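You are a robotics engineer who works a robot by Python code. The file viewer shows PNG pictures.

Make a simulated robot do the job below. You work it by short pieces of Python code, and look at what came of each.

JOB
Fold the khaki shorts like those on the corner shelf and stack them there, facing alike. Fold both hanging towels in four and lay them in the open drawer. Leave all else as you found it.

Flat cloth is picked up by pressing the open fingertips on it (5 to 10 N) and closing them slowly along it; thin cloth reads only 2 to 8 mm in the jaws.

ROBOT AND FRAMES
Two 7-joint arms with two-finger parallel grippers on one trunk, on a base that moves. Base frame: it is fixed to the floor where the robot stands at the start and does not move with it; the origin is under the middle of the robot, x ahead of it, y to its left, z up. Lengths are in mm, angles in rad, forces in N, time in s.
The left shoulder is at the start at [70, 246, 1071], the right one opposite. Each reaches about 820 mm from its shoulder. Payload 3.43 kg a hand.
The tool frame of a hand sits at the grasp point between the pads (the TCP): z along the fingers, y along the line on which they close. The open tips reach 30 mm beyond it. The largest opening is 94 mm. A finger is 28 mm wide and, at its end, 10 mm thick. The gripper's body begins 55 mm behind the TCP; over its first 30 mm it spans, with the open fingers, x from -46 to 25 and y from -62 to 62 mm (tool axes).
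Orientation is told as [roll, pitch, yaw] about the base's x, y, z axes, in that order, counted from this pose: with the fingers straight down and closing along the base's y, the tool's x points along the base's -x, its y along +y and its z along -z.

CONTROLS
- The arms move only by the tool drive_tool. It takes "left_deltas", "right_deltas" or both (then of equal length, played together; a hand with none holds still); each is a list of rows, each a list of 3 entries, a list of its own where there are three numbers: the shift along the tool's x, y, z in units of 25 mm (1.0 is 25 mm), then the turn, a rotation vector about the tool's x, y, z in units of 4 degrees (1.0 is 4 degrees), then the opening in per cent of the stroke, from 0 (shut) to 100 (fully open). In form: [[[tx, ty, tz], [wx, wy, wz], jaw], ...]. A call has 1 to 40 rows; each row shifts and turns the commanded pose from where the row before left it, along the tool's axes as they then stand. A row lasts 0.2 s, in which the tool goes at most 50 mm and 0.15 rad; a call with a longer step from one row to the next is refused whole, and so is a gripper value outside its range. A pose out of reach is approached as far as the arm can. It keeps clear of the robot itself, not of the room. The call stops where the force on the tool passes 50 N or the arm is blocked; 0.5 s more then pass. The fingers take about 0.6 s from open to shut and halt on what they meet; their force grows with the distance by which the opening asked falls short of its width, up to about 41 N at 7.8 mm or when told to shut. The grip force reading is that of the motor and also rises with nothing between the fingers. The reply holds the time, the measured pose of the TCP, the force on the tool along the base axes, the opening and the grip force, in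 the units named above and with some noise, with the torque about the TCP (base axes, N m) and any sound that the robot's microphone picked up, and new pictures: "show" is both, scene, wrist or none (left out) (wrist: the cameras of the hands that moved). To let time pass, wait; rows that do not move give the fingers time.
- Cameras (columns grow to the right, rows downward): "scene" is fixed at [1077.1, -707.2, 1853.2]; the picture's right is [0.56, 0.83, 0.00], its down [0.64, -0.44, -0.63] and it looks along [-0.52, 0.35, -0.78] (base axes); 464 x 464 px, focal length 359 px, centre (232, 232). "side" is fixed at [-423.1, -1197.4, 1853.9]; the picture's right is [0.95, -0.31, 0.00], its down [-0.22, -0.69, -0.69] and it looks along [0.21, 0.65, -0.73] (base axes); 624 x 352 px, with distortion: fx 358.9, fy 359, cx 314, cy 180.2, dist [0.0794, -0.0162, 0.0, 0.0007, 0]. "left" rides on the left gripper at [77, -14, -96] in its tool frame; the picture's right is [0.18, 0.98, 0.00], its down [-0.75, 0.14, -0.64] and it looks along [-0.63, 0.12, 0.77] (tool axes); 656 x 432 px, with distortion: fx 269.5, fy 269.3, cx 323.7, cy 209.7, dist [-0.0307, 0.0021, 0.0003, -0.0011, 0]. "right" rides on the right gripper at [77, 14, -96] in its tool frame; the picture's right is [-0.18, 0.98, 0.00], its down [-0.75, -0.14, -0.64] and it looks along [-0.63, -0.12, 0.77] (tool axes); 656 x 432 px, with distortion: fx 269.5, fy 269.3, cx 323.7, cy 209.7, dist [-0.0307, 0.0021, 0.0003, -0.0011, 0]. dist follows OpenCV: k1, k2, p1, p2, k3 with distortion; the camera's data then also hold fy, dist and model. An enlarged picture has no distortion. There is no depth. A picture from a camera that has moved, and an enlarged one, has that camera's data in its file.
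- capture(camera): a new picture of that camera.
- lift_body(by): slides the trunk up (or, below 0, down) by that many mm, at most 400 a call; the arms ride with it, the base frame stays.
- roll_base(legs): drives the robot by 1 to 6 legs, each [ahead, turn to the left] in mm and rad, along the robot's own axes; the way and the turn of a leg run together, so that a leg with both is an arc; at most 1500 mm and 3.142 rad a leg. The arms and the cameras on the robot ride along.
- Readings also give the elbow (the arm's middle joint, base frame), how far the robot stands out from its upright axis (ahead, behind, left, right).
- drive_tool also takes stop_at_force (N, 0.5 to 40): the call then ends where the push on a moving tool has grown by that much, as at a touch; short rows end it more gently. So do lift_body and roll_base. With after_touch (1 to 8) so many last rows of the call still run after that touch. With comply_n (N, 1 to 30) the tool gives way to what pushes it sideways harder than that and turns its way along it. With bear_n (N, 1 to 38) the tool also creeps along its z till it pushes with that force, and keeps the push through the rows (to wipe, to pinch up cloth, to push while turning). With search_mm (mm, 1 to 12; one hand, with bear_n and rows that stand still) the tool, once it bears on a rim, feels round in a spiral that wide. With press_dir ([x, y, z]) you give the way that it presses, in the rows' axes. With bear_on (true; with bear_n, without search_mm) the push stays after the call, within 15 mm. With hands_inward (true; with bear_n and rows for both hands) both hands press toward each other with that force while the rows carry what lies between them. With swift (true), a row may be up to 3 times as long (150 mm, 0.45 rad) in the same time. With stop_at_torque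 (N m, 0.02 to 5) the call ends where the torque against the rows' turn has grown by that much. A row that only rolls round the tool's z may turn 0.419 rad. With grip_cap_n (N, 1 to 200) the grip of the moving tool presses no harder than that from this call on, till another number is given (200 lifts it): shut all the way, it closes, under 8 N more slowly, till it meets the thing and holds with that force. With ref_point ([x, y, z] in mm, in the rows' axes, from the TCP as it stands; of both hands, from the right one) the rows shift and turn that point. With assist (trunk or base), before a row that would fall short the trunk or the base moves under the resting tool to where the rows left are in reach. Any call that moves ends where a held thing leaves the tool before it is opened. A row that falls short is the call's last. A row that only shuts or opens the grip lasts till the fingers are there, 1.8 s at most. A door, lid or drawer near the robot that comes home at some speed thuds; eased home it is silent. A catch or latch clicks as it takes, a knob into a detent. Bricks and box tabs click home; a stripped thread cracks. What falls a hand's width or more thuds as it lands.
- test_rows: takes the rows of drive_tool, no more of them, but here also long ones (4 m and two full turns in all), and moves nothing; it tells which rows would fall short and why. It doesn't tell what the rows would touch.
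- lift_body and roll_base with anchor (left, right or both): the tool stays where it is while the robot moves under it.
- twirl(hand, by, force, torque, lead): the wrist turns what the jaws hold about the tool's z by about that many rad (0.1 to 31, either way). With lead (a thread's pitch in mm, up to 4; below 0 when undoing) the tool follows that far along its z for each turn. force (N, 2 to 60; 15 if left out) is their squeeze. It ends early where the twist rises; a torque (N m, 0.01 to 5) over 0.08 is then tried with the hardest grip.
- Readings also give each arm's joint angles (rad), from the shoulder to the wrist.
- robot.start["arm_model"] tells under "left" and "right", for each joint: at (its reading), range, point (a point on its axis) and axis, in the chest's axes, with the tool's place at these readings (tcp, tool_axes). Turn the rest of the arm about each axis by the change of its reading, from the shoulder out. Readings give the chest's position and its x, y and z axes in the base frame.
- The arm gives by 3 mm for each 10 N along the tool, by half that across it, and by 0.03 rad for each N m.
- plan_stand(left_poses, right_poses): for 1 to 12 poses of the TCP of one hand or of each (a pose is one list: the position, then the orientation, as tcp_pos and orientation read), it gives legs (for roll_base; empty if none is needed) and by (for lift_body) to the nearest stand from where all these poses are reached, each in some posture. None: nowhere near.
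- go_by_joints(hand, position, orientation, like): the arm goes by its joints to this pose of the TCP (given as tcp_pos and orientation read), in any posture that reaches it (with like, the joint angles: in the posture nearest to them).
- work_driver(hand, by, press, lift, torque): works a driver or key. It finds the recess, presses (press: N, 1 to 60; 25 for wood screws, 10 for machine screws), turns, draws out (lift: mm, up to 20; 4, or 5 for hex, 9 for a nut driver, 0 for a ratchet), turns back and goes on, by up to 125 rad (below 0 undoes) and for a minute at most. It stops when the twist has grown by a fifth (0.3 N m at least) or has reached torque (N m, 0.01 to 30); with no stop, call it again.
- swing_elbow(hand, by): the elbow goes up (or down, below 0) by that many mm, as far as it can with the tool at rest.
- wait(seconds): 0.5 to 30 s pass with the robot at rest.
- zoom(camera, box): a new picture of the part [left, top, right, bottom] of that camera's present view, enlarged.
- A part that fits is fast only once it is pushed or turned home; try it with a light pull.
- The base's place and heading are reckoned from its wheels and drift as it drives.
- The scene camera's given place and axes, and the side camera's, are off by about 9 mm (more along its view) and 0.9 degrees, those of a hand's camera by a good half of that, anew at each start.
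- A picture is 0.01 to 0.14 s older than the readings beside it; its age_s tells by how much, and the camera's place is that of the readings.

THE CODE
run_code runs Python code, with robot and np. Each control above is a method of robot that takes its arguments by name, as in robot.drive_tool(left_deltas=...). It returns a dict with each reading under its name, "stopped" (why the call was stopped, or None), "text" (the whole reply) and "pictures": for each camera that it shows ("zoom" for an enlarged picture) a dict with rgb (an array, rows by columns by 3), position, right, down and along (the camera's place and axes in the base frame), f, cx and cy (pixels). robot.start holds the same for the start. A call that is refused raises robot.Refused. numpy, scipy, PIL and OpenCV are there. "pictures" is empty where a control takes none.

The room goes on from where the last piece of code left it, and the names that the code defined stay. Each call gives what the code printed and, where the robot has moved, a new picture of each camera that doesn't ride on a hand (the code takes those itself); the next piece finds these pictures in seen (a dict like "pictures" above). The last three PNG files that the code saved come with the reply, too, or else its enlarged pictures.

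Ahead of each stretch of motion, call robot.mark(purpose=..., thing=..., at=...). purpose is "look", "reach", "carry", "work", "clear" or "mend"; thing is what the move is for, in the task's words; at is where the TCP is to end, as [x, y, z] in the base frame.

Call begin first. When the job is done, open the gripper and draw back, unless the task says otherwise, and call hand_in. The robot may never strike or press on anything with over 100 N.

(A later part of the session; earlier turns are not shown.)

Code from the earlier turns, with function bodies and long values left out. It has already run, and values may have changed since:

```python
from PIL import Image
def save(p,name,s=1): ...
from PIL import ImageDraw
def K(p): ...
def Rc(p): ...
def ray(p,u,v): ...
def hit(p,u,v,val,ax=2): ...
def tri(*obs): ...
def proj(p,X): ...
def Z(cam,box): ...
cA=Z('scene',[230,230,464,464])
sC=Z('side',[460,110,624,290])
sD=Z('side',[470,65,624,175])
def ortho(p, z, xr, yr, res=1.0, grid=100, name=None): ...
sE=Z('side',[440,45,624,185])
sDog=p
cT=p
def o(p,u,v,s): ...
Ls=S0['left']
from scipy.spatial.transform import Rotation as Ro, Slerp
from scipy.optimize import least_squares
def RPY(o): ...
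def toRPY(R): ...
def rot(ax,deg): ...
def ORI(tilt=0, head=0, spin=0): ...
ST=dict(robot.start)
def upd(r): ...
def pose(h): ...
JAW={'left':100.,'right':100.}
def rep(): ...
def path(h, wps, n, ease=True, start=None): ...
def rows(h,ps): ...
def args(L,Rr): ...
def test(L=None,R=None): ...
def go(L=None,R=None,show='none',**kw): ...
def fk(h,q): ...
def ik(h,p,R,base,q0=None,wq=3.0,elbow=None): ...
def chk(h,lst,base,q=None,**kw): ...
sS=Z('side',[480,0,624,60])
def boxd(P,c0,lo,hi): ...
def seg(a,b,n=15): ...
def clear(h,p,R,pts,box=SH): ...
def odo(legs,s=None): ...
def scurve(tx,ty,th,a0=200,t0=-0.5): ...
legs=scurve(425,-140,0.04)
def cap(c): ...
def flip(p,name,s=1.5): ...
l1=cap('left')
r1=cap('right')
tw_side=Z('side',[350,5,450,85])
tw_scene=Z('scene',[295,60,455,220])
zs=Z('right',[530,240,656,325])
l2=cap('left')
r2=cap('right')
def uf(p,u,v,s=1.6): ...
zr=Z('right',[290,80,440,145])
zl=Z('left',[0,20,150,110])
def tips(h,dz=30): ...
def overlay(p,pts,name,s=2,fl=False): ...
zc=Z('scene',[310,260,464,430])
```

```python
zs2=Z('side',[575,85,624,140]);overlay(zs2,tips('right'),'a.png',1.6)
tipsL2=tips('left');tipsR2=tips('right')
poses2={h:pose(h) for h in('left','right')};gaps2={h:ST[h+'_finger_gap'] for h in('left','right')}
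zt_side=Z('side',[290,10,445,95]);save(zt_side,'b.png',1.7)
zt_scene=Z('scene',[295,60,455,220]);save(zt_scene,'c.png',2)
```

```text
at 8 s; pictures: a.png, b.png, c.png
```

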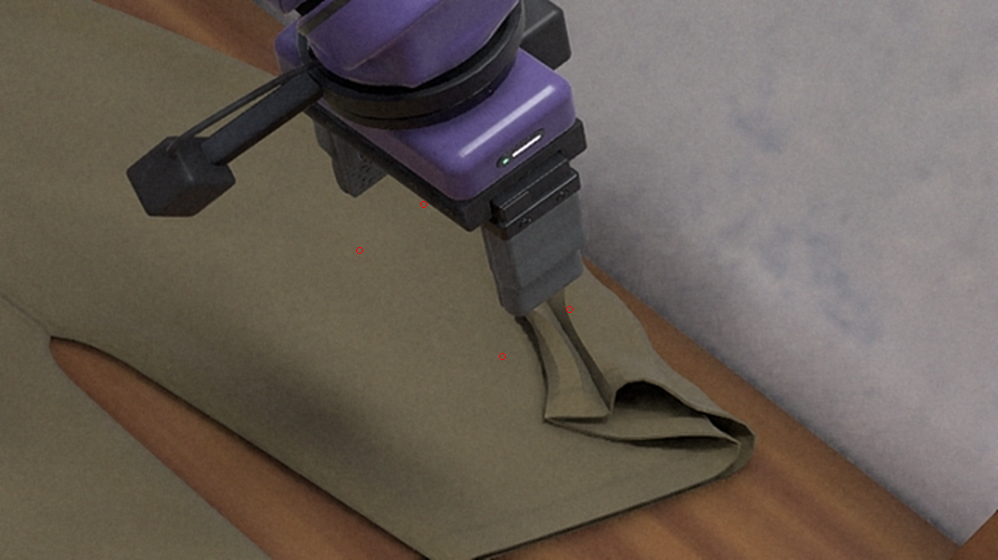

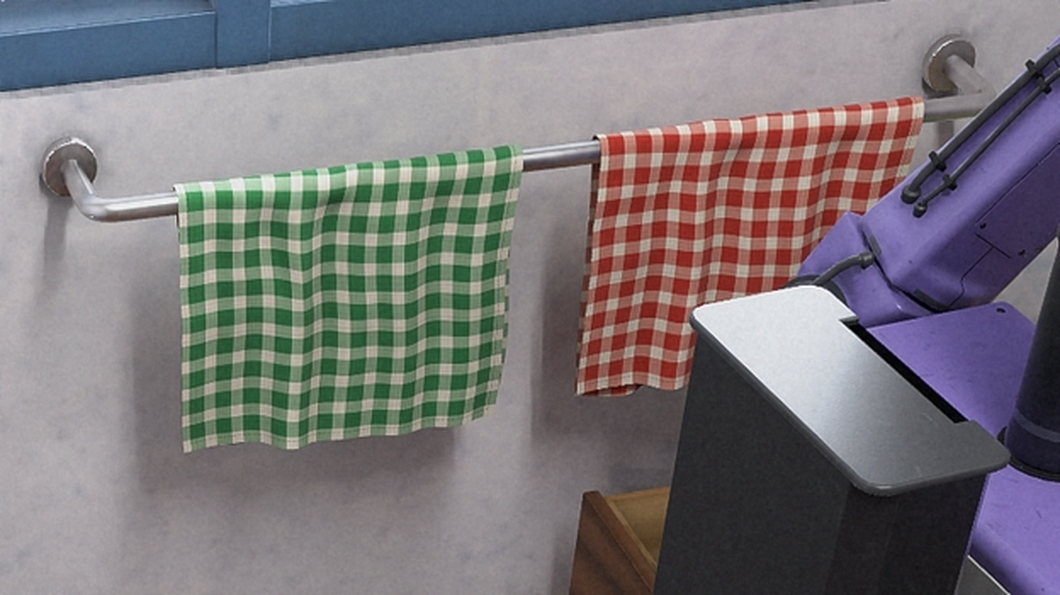

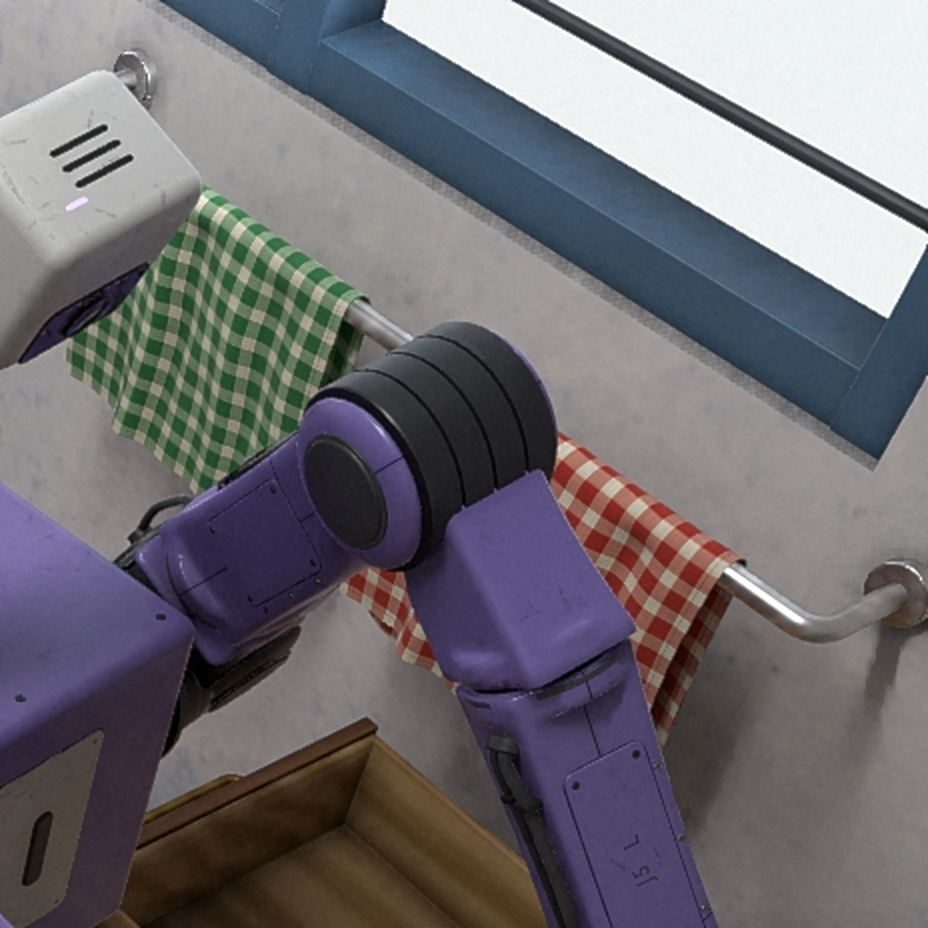

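```python
def corr(p,cam,c,d=None):
    # c: 6 numbers in the camera's own axes; d: drift (dx,dy,dyaw) of the stand
    q=dict(p);R=Rc(p).T;pos=np.array(p['position'],float)+R@c[:3];R=R@Ro.from_rotvec(np.radians(c[3:])).as_matrix()
    if d is not None:
        B=rot('z',d[2]);c0=np.array([400,-140,0.]);pos=B@(pos-c0)+c0+[d[0],d[1],0];R=B@R
    q['position']=pos;q['right'],q['down'],q['along']=R.T;return q
CN=['scene','side','left','right']
def ob(cam,st,t,sig=1.0): return (cam,st,t[0],t[1],t[2],sig*t[0]['f']/330*0.6)
PT={
'tFR':[ob('right',1,o(r1,152,178,1.6)),ob('side',0,o(sC,655,205,1.6))],
'nho':[ob('right',1,o(r1,264,181,1.6)),ob('scene',0,(cA,38,209)),ob('side',0,o(sD,411,493,1.6))],
'nhi':[ob('scene',0,(cA,171,366)),ob('side',0,o(sD,667,412,1.6))],
'cro':[ob('right',1,o(r1,566,257,1.6),2),ob('scene',0,(cA,281,297)),ob('side',0,o(sD,529,277,1.6)),ob('left',1,o(l1,192,162,1.6),2)],
'fw':[ob('left',1,o(l1,449,225,1.6),1.5),ob('side',0,o(sD,466,69,1.6)),ob('right',1,o(r1,760,260,1.6),1.5),ob('left',2,uf(l2,506,529))],
'fhi':[ob('right',1,o(r1,450,288,1.6),1.5),ob('scene',0,(cA,210,412)),ob('side',0,o(sD,727,391,1.6)),ob('right',2,uf(r2,671,651))],
'ws':[ob('scene',0,(cA,374,203)),ob('side',0,o(sD,359,145,1.6))],
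'b1':[ob('left',1,o(l1,420,325,1.6),1.5),ob('side',0,o(sS,668,333,1.5),1.5),ob('left',2,uf(l2,596,326),2),ob('right',2,uf(r2,80,348),2)],
'b2':[ob('left',1,o(l1,555,343,1.6),1.5),ob('right',1,o(r1,879,356,1.6),1.5)],
'sBR':[ob('right',2,uf(r2,102,200),1.5),ob('side',0,o(sS,818,183,1.5))],
'sFL':[ob('left',1,o(l1,629,455,1.6),1.5),ob('side',0,o(sS,65,38,1.5),1.5)],
'wc':[ob('left',2,uf(l2,288,457),3),ob('side',0,o(sS,275,360,1.5),2),ob('right',1,o(r1,888,252,1.6),3)],
'tip':[ob('right',2,uf(zr,758,474)),ob('side',0,o(sDog,472,412,1.7))],
'ear0':[ob('right',2,uf(zr,104,260),1.5),ob('side',0,o(sDog,428,108,1.7),2),ob('left',2,uf(zl,168,146),2)],
'rTR':[ob('side',0,o(tw_side,677,126,1.6)),ob('scene',0,o(cT,815,614,2.2))],
'rm':[ob('side',0,o(tw_side,703,90,1.6),1.5),ob('scene',0,o(cT,990,652,2.2),1.5)],
'lm':[ob('side',0,o(zt_side,70,166,1.7),1.5),ob('scene',0,o(cT,150,88,2.2),1.5)],
'gBL':[ob('side',0,o(zt_side,184,452,1.7)),ob('scene',0,o(cT,73,408,2.2))],
'rBR':[ob('scene',0,o(cT,668,888,2.2)),ob('left',1,o(l1,893,270,1.6),2)],
'dFL':[ob('scene',0,o(cT,404,789,2.2)),ob('side',0,o(zt_side,586,492,1.7)),ob('left',1,o(Ls,820,43,1.5),3)],
}
def tp(h,x,s,extra=0):
    p,R=poses2[h];return p+R@np.array([x,s*(gaps2[h]/2+extra),29.])
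FIX=[(tp('left',12.5,1),ob('scene',0,o(zc,865,238,2))),(tp('left',-12.5,1),ob('scene',0,o(zc,909,241,2))),
(tp('left',12.5,-1,6),ob('scene',0,o(zc,755,333,2))),(tp('left',-12.5,-1,6),ob('scene',0,o(zc,803,336,2))),
(tp('right',12.5,1),ob('scene',0,o(zc,385,685,2))),(tp('right',-12.5,1),ob('scene',0,o(zc,431,714,2))),
(tp('right',12.5,-1,6),ob('scene',0,o(zc,250,807,2))),(tp('right',-12.5,-1,6),ob('scene',0,o(zc,296,836,2))),
(tp('right',12.5,1),ob('side',0,o(zs2,355,196,1.6))),(tp('right',12.5,-1,6),ob('side',0,o(zs2,520,317,1.6))),(tp('right',-12.5,-1,6),ob('side',0,o(zs2,582,272,1.6))),
(tp('left',13,-1),ob('left',2,uf(l2,647,467),3)),(tp('left',13,1),ob('left',2,uf(l2,385,421),3)),
(tp('right',13,-1),ob('right',2,uf(r2,633,426),3)),(tp('right',13,1),ob('right',2,uf(r2,408,466),3))]
names=list(PT);X0=np.array([tri(*[(a[2],a[3],a[4]) for a in PT[n]])[0] for n in names])
def res(v,verbose=False):
    C={n:v[6*i:6*i+6] for i,n in enumerate(CN)};d=v[24:27];zt=v[27];X=v[28:].reshape(-1,3);out=[]
    def one(P,a):
        q=corr(a[2],a[0],C[a[0]],d if a[1]==1 else None);return (proj(q,P)[0]-[a[3],a[4]])/a[5]
    for n,P in zip(names,X):
        e=[one(P,a) for a in PT[n]];out+=e
        if verbose:print(n,P,[np.round(x,1) for x in e])
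    for P,a in FIX:
        e=one(P,a);out.append(e)
        if verbose:print('fix',a[0],e)
    for n in CN:
        s=(12,0.8) if n in('scene','side') else (3.5,0.4);out+=[C[n][:3]/s[0],C[n][3:]/s[1]]
    out.append(d/[10,10,1])
    I={n:X[i] for i,n in enumerate(names)}
    out.append(np.array([(I['tFR'][2]-zt)/1.5,(I['wc'][2]-zt)/2]+[(I[n][2]-zt-4)/1.5 for n in('nho','nhi','cro','fw','fhi','ws')]+[(I['rm'][2]-I['lm'][2])/2,(I['b1'][2]-I['b2'][2])/2,(I['sBR'][2]-I['sFL'][2]-21)/3]))
    return np.concatenate(out)
sol=least_squares(res,np.concatenate([np.zeros(27),[791],X0.ravel()]),loss='soft_l1',x_scale='jac')
res(sol.x,True);CAL={n:sol.x[6*i:6*i+6] for i,n in enumerate(CN)};print({k:np.round(v,2).tolist() for k,v in CAL.items()},sol.x[24:28])
W={n:sol.x[28:].reshape(-1,3)[i] for i,n in enumerate(names)}
```

```text
tFR [ 704.6 -489.9  781.8] [array([-0., -0.]), array([ 0.2, -0.4])]
nho [ 732.9 -422.4  786.3] [array([-0.,  0.]), array([0.2, 0.3]), array([-0.6,  0.3])]
nhi [1011.5 -408.6  785.8] [array([-0.2,  0. ]), array([ 0.1, -0.5])]
cro [1036.1 -220.1  785.5] [array([ 2.3, -0.5]), array([-0.7,  0.4]), array([ 0.4, -0.3]), array([-0.3,  0.9])]
fw [1218.7   78.6  788. ] [array([0.9, 1.5]), array([0.1, 0.9]), array([-1.2, -0.6]), array([ 0.1, -0.2])]
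fhi [1079.7 -405.3  785.5] [array([-0.6, -0.1]), array([-0.6, -0.4]), array([-0.,  0.]), array([0.2, 0.2])]
ws [1024.7    5.4  786.3] [array([0. , 0.2]), array([-0.4,  0.1])]
b1 [1348.3   30.1  968.3] [array([ 0.2, -0.3]), array([ 0.3, -0.3]), array([-0.2, -0.6]), array([0.3, 0.7])]
b2 [1370.1  306.   968.7] [array([0. , 0.1]), array([-0.1, -0.3])]
sBR [1351.8  -19.1 1096.4] [array([0.3, 0.1]), array([2.6, 0.2])]
sFL [1044.7  380.2 1078.9] [array([ 0.1, -0.2]), array([-0.1,  0.8])]
wc [1350.3  353.   781.3] [array([0. , 1.5]), array([-1. ,  0.5]), array([-0.4, -0.2])]
tip [1193.3 -343.1  790.3] [array([-0., -0.]), array([ 0.1, -0.1])]
ear0 [1307.9 -213.1  800.1] [array([0.3, 0.5]), array([0.9, 0. ]), array([-0.1, -0.8])]
rTR [ 660.1  337.9 1065.3] [array([-0.1, -0.3]), array([-0.1,  0.2])]
rm [ 724.3  402.8 1053.7] [array([0.3, 0.1]), array([ 0. , -0.3])]
lm [  49.7  455.2 1053.9] [array([-0.1,  0.3]), array([0.1, 0. ])]
gBL [106.1 370.6 867.5] [array([-0. , -0.1]), array([-0. ,  0.1])]
rBR [658.  336.6 857.2] [array([-0.2,  1.2]), array([0.1, 0.2])]
dFL [450.6 378.7 758.8] [array([ 0.3, -0.5]), array([-0.2,  0.1]), array([-0.2, -0.1])]
fix scene [0.1 0.1]
fix scene [-0.3 -0.2]
fix scene [ 1.9 -1.1]
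fix scene [ 0.1 -0.8]
fix scene [-0.1  1.9]
fix scene [-0.9  1. ]
fix scene [ 1.4 -0.7]
fix scene [ 0.1 -0.5]
fix side [0.6 0.5]
fix side [-0.8 -0.5]
fix side [-1.1 -0.2]
fix left [0.1 0.4]
fix left [-0.6 -0.6]
fix right [-0.5 -0.6]
fix right [-0.3  0.1]
{'scene': [-7.72, 2.5, 14.43, -0.23, 0.06, 0.97], 'side': [-8.0, -6.14, 4.16, -0.5, 0.26, 0.6], 'left': [-4.04, -2.21, 2.73, -0.21, 0.28, 0.1], 'right': [-3.64, -0.54, -1.44, 0.21, -0.1, 0.01]} [-10.6   7.7  -0.7 782. ]
at 8 s; pictures: none, as the robot has not moved
```

```python
def C(p,cam): return corr(p,cam,CAL[cam])
def ZC(cam,box): return C(Z(cam,box),cam)
def capC(cam): return C(cap(cam),cam)
ZT=782
RM=rot('z',-4.4);SH=(np.array([1018,3,1098.]),[0,0,-22],[335,400,60])
def basenow(): 
    x,y,h=ST['robot x, y, heading'];c=ST['chest position'];return (c[0],c[1],h,c[2])
def prof(h,ps,base=None,box=None,step=1):
    base=base or basenow();q=None
    for p,R,j in ps[::step]:
        q,e,pts=ik(h,p,R,base,q);print('  ',p.round(),'err %.1f'%e,[round(float(a),2) for a in q],pts[3].round(),clear(h,p,R,pts,box or SH))
a=ortho(C(sDog,'side'),792,(1130,1350),(-430,-170),0.5,grid=20);b=ortho(C(zr,'right'),792,(1130,1350),(-430,-170),0.5,grid=20)
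im=Image.new('RGB',(a.width*2,a.height));im.paste(a,(0,0));im.paste(b,(a.width,0));im.save('a.png')
sEc=C(sE,'side');ortho(sEc,787,(650,1400),(-520,200),0.8,grid=50,name='b.png')
L=path('left',[(0.55,(1125,46,862),ORI(55,0),75),(1,(1192,38,838),ORI(44,0),60)],10)
prof('left',L);prof('left',[(np.array([1195,38,815.]),ORI(44,0),0)])
Rr=path('right',[(1,(1185,-340,850),ORI(42,0),76)],10)
prof('right',Rr[-1:]+[(np.array([1205,-340,818.]),ORI(42,0),0)])
test(L,Rr);
```

```text
[1023.   57.  900.] err 0.0 [2.67, -0.26, 0.05, 1.94, -0.11, 0.29, 0.21] [ 626.   40. 1241.] [120.  103.   88.6 237.6]
   [1044.   55.  892.] err 0.0 [2.6, -0.27, 0.04, 1.86, -0.1, 0.27, 0.21] [ 642.   40. 1229.] [105.   88.   83.1 219.6]
   [1070.   52.  882.] err 0.0 [2.5, -0.27, 0.02, 1.74, -0.09, 0.23, 0.22] [ 662.   40. 1213.] [ 88.7  71.7  76.  198.2]
   [1094.   49.  873.] err 0.0 [2.42, -0.27, -0.01, 1.62, -0.07, 0.19, 0.22] [ 679.   41. 1195.] [ 77.2  60.2  69.4 179.3]
   [1116.   47.  865.] err 0.0 [2.33, -0.27, -0.03, 1.51, -0.06, 0.15, 0.23] [ 694.   42. 1178.] [ 68.3  53.5  63.5 162.5]
   [1137.   45.  858.] err 0.0 [2.26, -0.25, -0.03, 1.37, -0.04, 0.05, 0.25] [ 708.   48. 1161.] [ 56.1  45.8  55.8 146.6]
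   [1157.   42.  851.] err 0.0 [2.17, -0.23, -0.03, 1.22, -0.02, -0.09, 0.27] [ 721.   55. 1141.] [ 43.   39.5  49.5 131.1]
   [1174.   40.  844.] err 0.0 [2.08, -0.21, -0.02, 1.04, 0.0, -0.25, 0.3] [ 733.   62. 1119.] [ 33.4  37.9  47.9 116.7]
   [1187.   39.  840.] err 0.0 [2.0, -0.19, -0.02, 0.9, 0.02, -0.37, 0.32] [ 742.   66. 1099.] [ 29.2  36.9  46.9 106.8]
   [1192.   38.  838.] err 0.0 [1.96, -0.18, -0.01, 0.82, 0.04, -0.44, 0.33] [ 745.   69. 1088.] [ 27.8  36.4  46.4 102.6]
   [1195.   38.  815.] err 0.2 [1.9, -0.17, -0.0, 0.77, -0.02, -0.42, 0.36] [ 750.   71. 1070.] [ 46.1  59.4  69.4 100. ]
   [1185. -340.  850.] err 0.1 [2.1, -0.09, -0.08, 1.04, 0.19, -0.39, 0.14] [ 751. -348. 1127.] [300.3 284.4 294.4 316. ]
   [1205. -340.  818.] err 0.0 [1.95, -0.08, -0.09, 0.85, 0.2, -0.43, 0.16] [ 766. -350. 1084.] [305.5 292.  302.  310.8]
left_deltas max step 27.7 mm 3.0 deg
right_deltas max step 22.3 mm 0.1 deg
every row is in reach
at 8 s; pictures: scene, side, a.png, b.png
```

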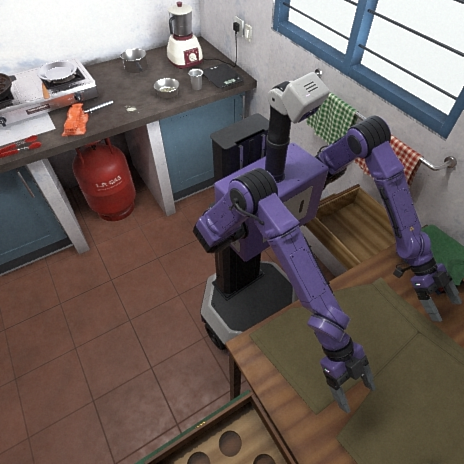

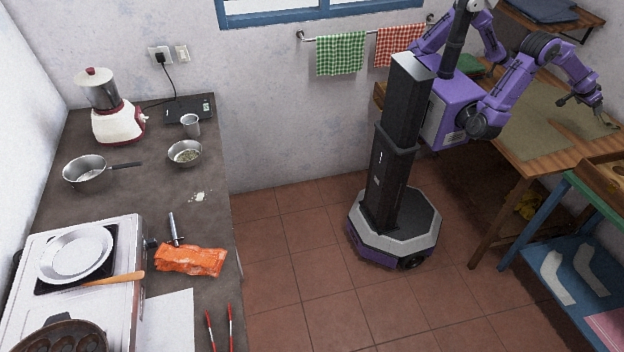

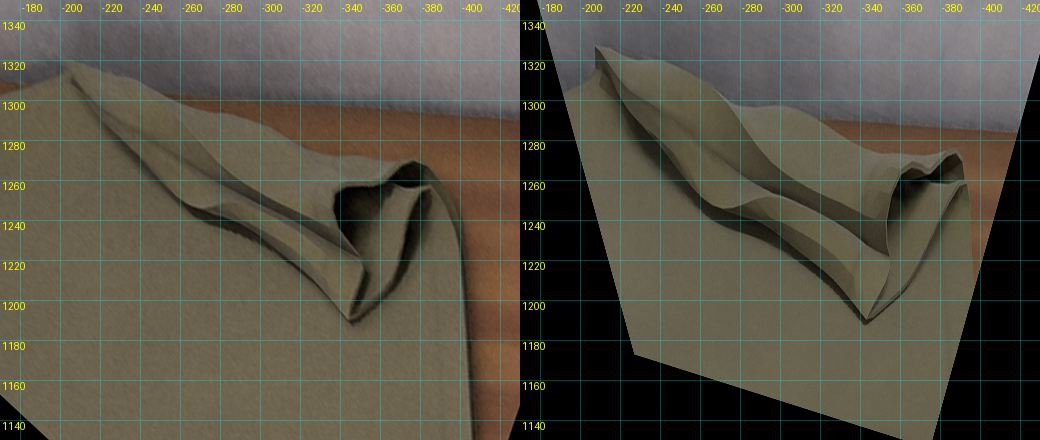

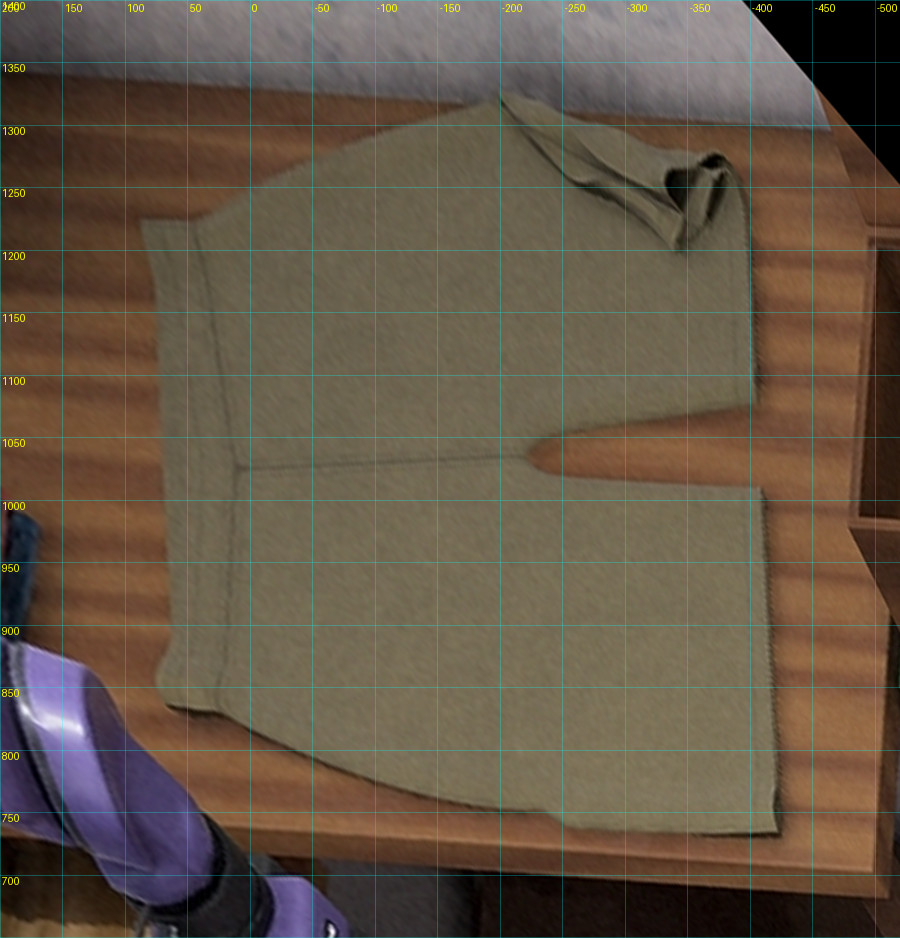

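```python
robot.mark(purpose='reach',thing='khaki shorts, far waist and hem corners',at=[1194,40,818])
L=path('left',[(0.55,(1125,48,860),ORI(55,0),75),(1,(1192,40,836),ORI(44,0),60)],10)
Rr=path('right',[(1,(1200,-346,842),ORI(42,0),75)],10)
go(L,Rr);rep()
l3=capC('left');r3=capC('right')
def corner(h,z=None):
    p,R=pose(h);g=ST[h+'_finger_gap']/2;out=[]
    for s in(-1,1):
        q=p+R@np.array([13,s*g,29.5])
        if z is not None:q[2]=z
        out.append(q)
    return out
overlay(l3,corner('left')+corner('left',ZT+4),'a.png',1.6,True);overlay(r3,corner('right')+corner('right',ZT+4),'b.png',1.6,True)
print(corner('left'),corner('right'))
```

```text
left [1192.1   39.4  836.4] [  0.  -44.   -0.1] gap 57.8 gf 0.0 F [ 1.4  0.1 -0.5] elb [746.0, 69.0, 1088.0] q [1.96, -0.18, -0.02, 0.83, 0.04, -0.43, 0.32]
right [1199.  -346.1  842.2] [ -0.2 -41.7   0.3] gap 71.9 gf 0.1 F [ 0.6 -0.5  1.2] elb [759.0, -354.0, 1105.0] q [2.02, -0.07, -0.08, 0.91, 0.21, -0.45, 0.14]
base [407.3, -140.8, 0.038] chest [408.2, -138.6, 1005.9] stopped None t 10.9
[array([1203.2,   10.5,  806.1]), array([1203.3,   68.3,  806.1])] [array([1209. , -382.1,  811.6]), array([1208.8, -310.2,  811.4])]
at 11 s; pictures: scene, side, a.png, b.png
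```

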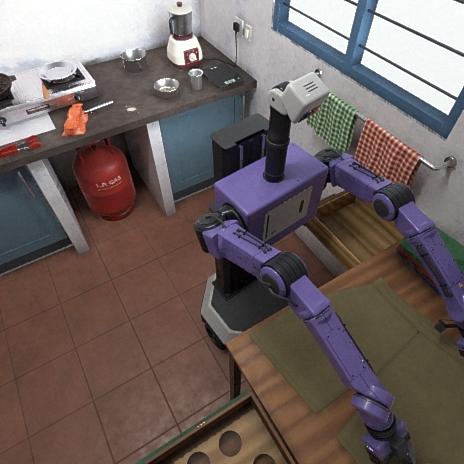

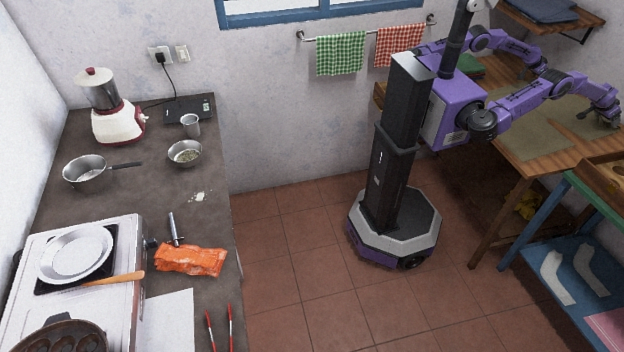

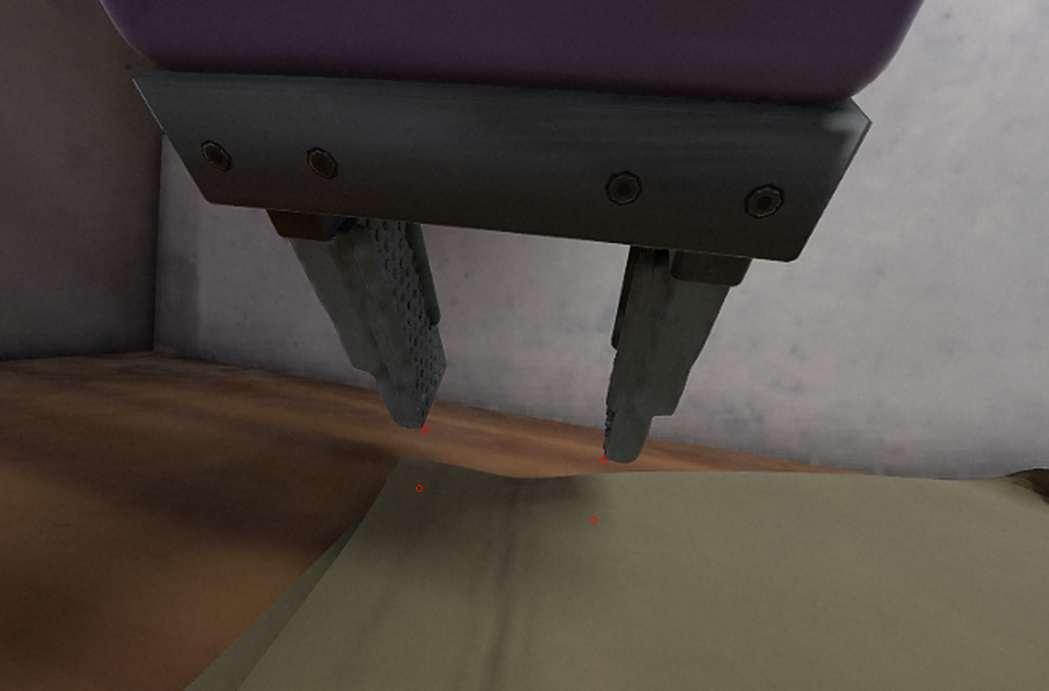

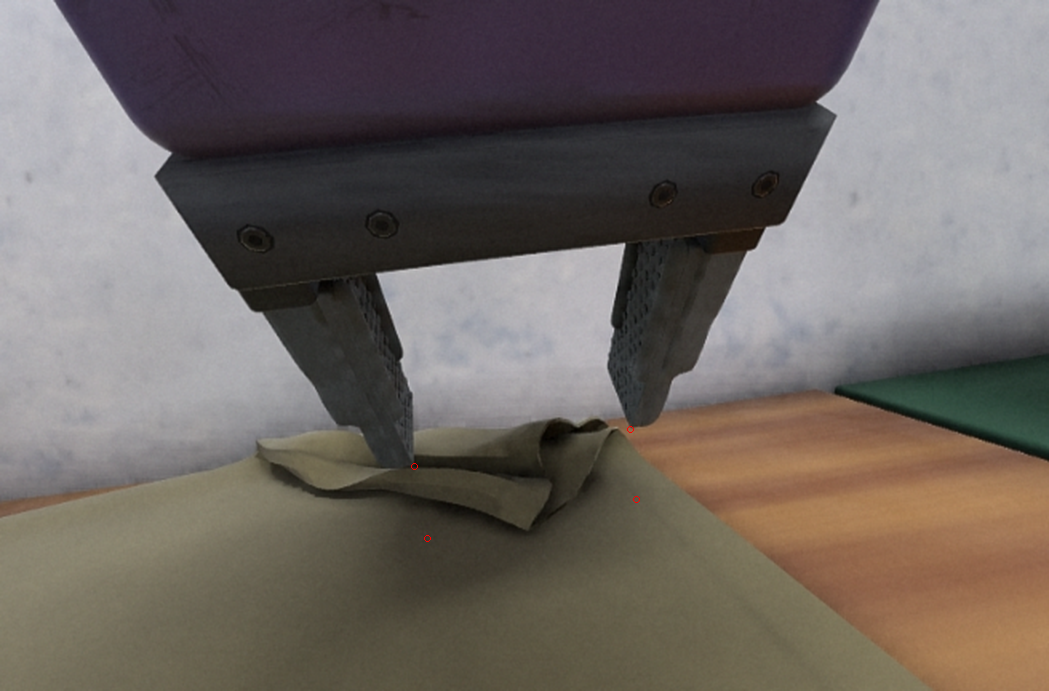

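```python
print('side edge',hit(*uf(l3,500,476),786),hit(*uf(l3,402,457),786),hit(*uf(l3,600,476),786),'tip',hit(*uf(r3,528,530),790))
def down_dir(h): return (pose(h)[1].T@np.array([0,0,-1.])).tolist()
def line(h,p,n,j=None,R=None): return path(h,[(1,p,R,j)],n,ease=False)
robot.mark(purpose='reach',thing='khaki shorts, far waist corner',at=[1196,40,815])
r=go(L=line('left',(1196,40,808),7,R=ORI(44,0)),stop_at_force=5);rep()
```

```text
side edge [1224.5   45.3  786. ] [1225.8   84.6  786. ] [1241.8    7.6  786. ] tip [1195.8 -342.7  790. ]
STOPPED: stopped in row 7 (left hand): the force on the tool changed by as much as was asked; the commanded pose now lies on the row's line, as far along as the tool got
left [1195.    39.8  814.3] [  0.1 -44.1  -0.2] gap 55.1 gf 0.2 F [0.9 0.4 2.3] elb [750.0, 69.0, 1069.0] q [1.9, -0.18, -0.03, 0.78, 0.03, -0.41, 0.32]
right [1198.7 -346.1  842.4] [ -0.2 -41.8   0.3] gap 71.9 gf 0.0 F [ 0.  -0.6  1. ] elb [759.0, -354.0, 1104.0] q [2.02, -0.07, -0.08, 0.91, 0.21, -0.45, 0.14]
base [407.3, -140.8, 0.038] chest [407.7, -138.7, 1005.9] stopped stopped in row 7 (left hand): the force on the tool changed by as much as was asked; the commanded pose now lies on the row's line, as far along as the tool got t 13.1
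at 13 s; pictures: scene, side
```

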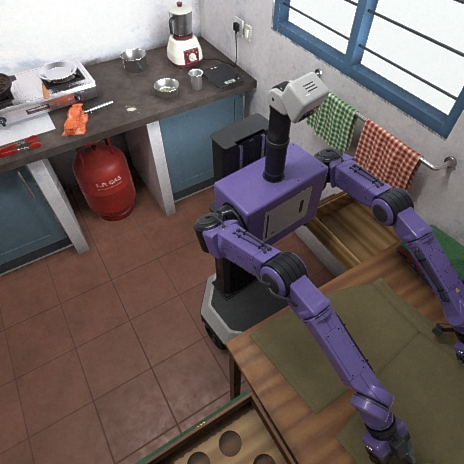

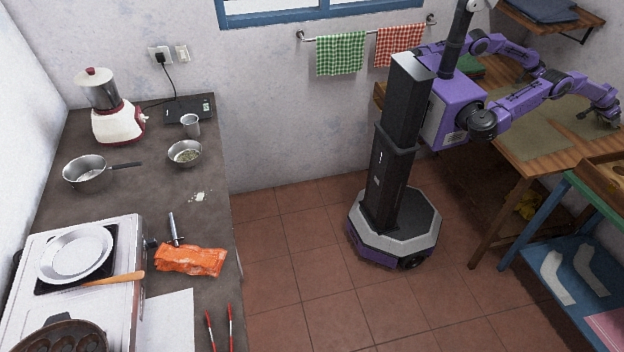

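```python
def pinch_ps(h,shift,n=9,pre=3,post=3,j0=None):
    p,R=pose(h);j0=JAW[h] if j0 is None else j0
    ps=[(p,R,j0)]*pre
    js=list(np.linspace(j0,16,n)[1:])+[0]
    for i,j in enumerate(js): ps.append((p+np.array(shift,float)*(i+1)/len(js),R,float(j)))
    return ps+[ps[-1]]*post
robot.mark(purpose='work',thing='khaki shorts, pinch far waist corner',at=[1195,18,814])
r=go(L=pinch_ps('left',(0,-21,0)),bear_n=7,press_dir=down_dir('left'));rep();print(r['text'])
l4=capC('left');flip(l4,'a.png',1.6)
```

```text
left [1194.8   19.9  813.9] [ -0.1 -44.6   0.3] gap 9.2 gf 41.2 F [-0.4  3.1  7.1] elb [749.0, 56.0, 1064.0] q [1.88, -0.23, -0.07, 0.75, 0.04, -0.42, 0.38]
right [1198.  -345.9  843.3] [ -0.2 -41.9   0.3] gap 71.9 gf 0.0 F [ 0.5 -0.2  1.2] elb [759.0, -354.0, 1104.0] q [2.02, -0.07, -0.08, 0.91, 0.21, -0.45, 0.14]
base [407.3, -140.8, 0.038] chest [406.9, -138.5, 1005.9] stopped None t 16.2
clock: 16.2
left_tcp_pos: [1194.8, 19.9, 813.9]
left_orientation: [-0.002, -0.778, 0.005]
left_force: [-0.4, 3.1, 7.1]
left_mean force: [0.03, 3.09, 7.36]
left_torque: [0.08, -0.13, 0.03]
left_finger_gap: 9.2
left_grip_force: 41.2
left_joint angles: [1.881, -0.229, -0.065, 0.749, 0.04, -0.421, 0.382]
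left_elbow: [749.0, 56.0, 1064.0]
right_tcp_pos: [1198.0, -345.9, 843.3]
right_orientation: [-0.003, -0.731, 0.005]
right_force: [0.5, -0.2, 1.2]
right_mean force: [0.35, -0.29, 1.12]
right_torque: [-0.01, 0.14, 0.05]
right_finger_gap: 71.9
right_grip_force: 0.0
right_joint angles: [2.018, -0.073, -0.082, 0.906, 0.208, -0.447, 0.141]
right_elbow: [759.0, -354.0, 1104.0]
left joints allow a turn about the tool's z of: [3.84, -2.793]
trunk travel left (down, up): [-586.0, 254.0]
robot x, y, heading: [407.3, -140.8, 0.038]
stands out: [820.0, 270.0, 310.0, 310.0]
chest position: [406.9, -138.5, 1005.9]
chest axes: [[0.9994, 0.0351, 0.0013], [-0.0351, 0.9994, -0.0001], [-0.0013, 0.0001, 1.0]]
at 16 s; pictures: scene, side, a.png
```

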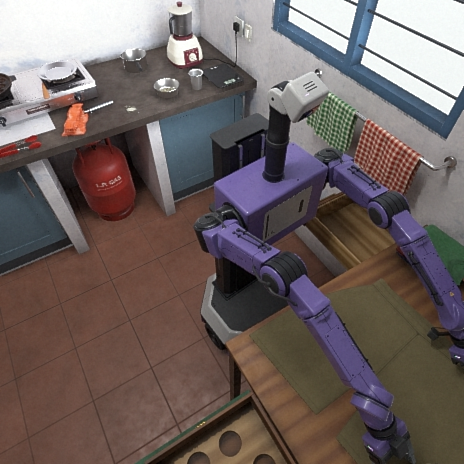

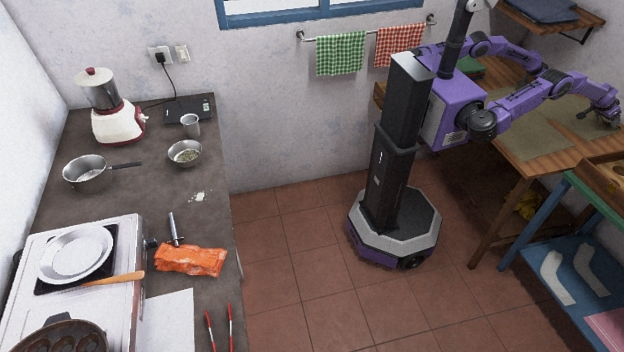

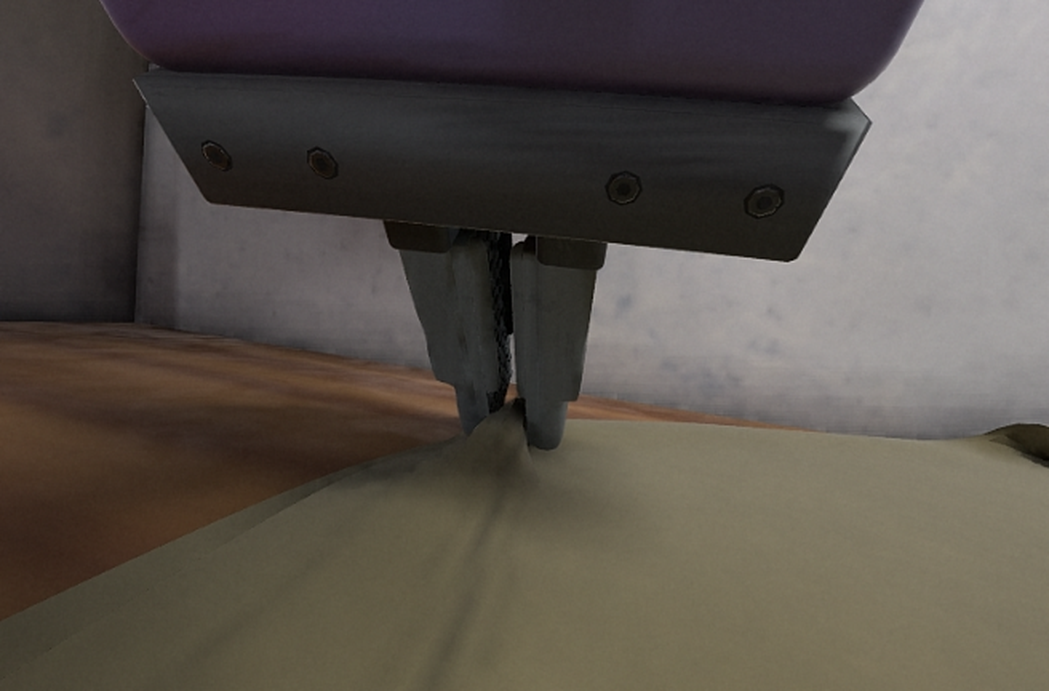

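```python
robot.mark(purpose='reach',thing='khaki shorts, far hem corner',at=[1208,-346,818])
r=go(R=line('right',(1208,-346,818),6,R=ORI(42,0)),stop_at_force=3);rep()
r4=capC('right');overlay(r4,corner('right'),'a.png',1.6,True)
flip(Z('right',[230,110,430,240]),'b.png',1.6)
```

```text
left [1194.8   19.8  813.9] [ -0.1 -44.6   0.4] gap 9.2 gf 40.5 F [-0.5  2.5  6.9] elb [749.0, 56.0, 1064.0] q [1.88, -0.23, -0.07, 0.75, 0.04, -0.42, 0.38]
right [1208.7 -345.7  817.1] [ -0.2 -41.9   0.2] gap 69.0 gf 0.1 F [ 0.4 -0.7  0.6] elb [768.0, -355.0, 1074.0] q [1.91, -0.07, -0.09, 0.79, 0.21, -0.46, 0.15]
base [407.3, -140.8, 0.038] chest [406.9, -138.6, 1005.9] stopped None t 19.0
at 19 s; pictures: scene, side, a.png, b.png
```

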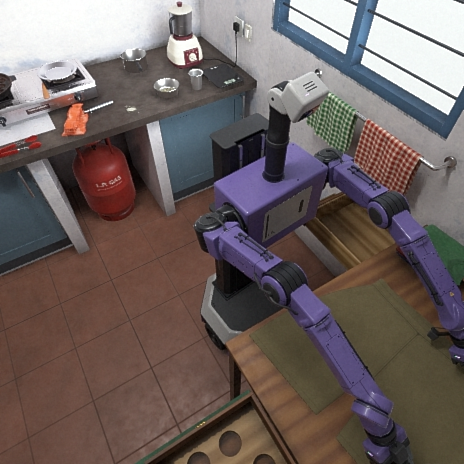

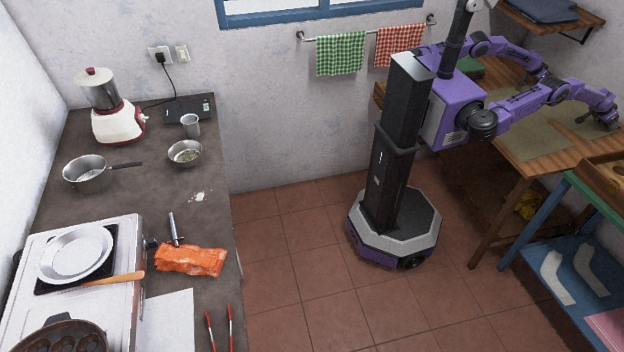

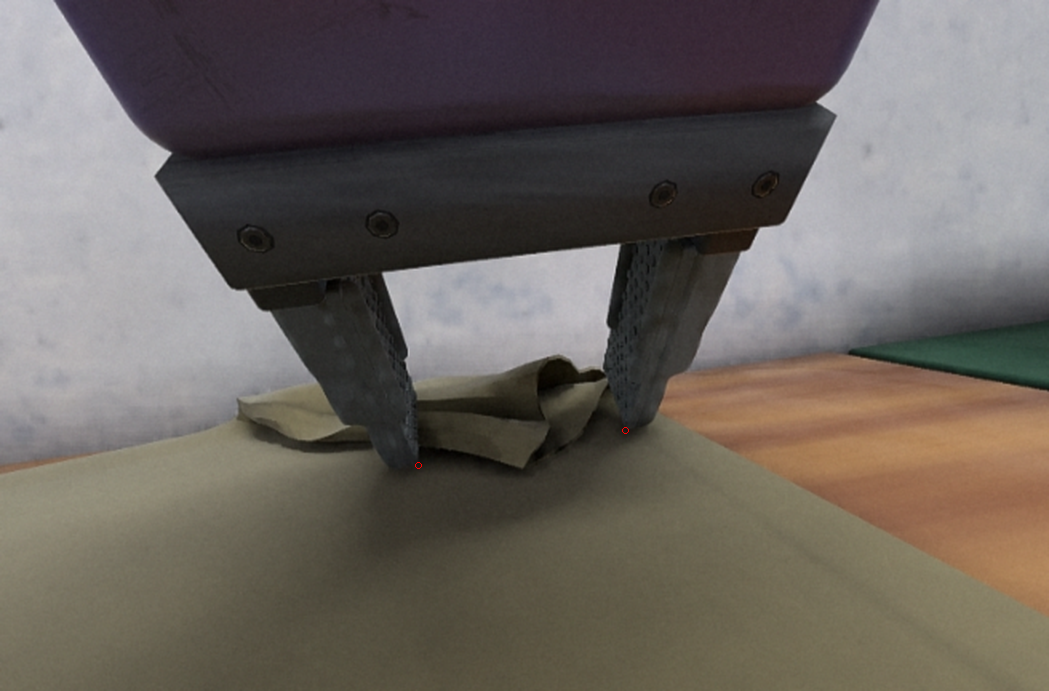

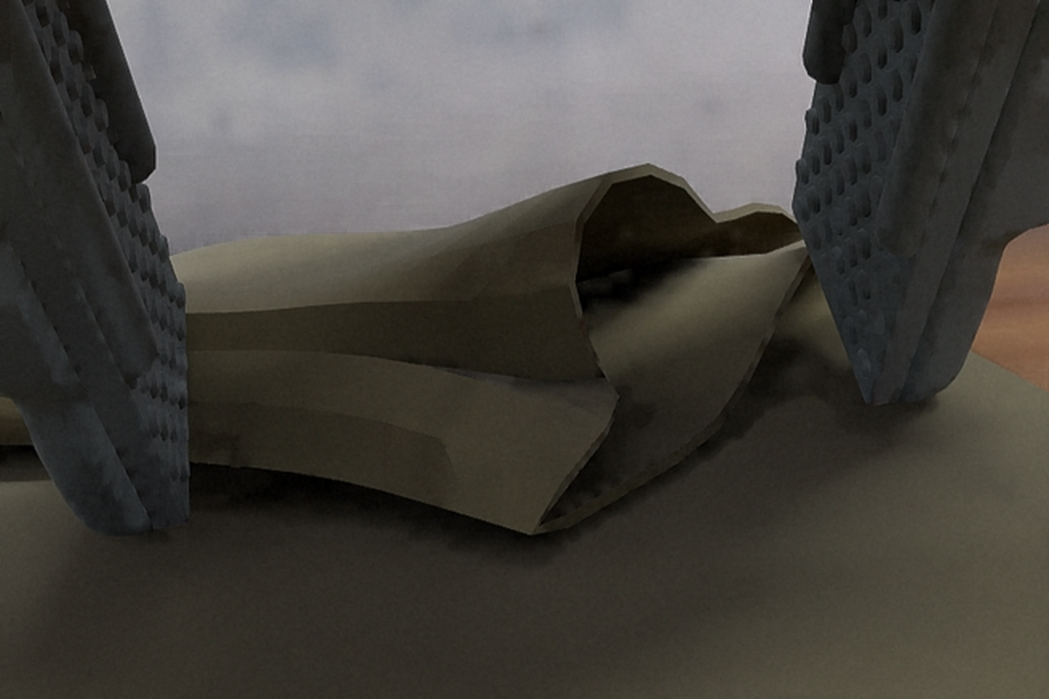

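```python
robot.mark(purpose='work',thing='khaki shorts, pinch far hem corner',at=[1209,-346,818])
r=go(R=pinch_ps('right',(0,0,0.5),n=9,pre=0,post=2));rep()
r5=capC('right');flip(r5,'a.png',1.6)
flip(Z('right',[230,110,430,240]),'b.png',1.6)
save(Z('side',[585,95,624,140]),'c.png',1.5)
```

```text
left [1194.8   19.8  813.9] [ -0.1 -44.6   0.4] gap 9.2 gf 40.8 F [-0.2  2.5  6.8] elb [749.0, 56.0, 1064.0] q [1.88, -0.23, -0.07, 0.75, 0.04, -0.42, 0.38]
right [1208.8 -345.9  816.7] [  0.2 -42.1   0. ] gap 2.6 gf 40.4 F [ 1.  -0.6  2.1] elb [768.0, -356.0, 1075.0] q [1.91, -0.07, -0.09, 0.79, 0.21, -0.45, 0.15]
base [407.3, -140.8, 0.038] chest [406.8, -138.6, 1005.9] stopped None t 22.2
at 22 s; pictures: scene, side, a.png, b.png, c.png
```

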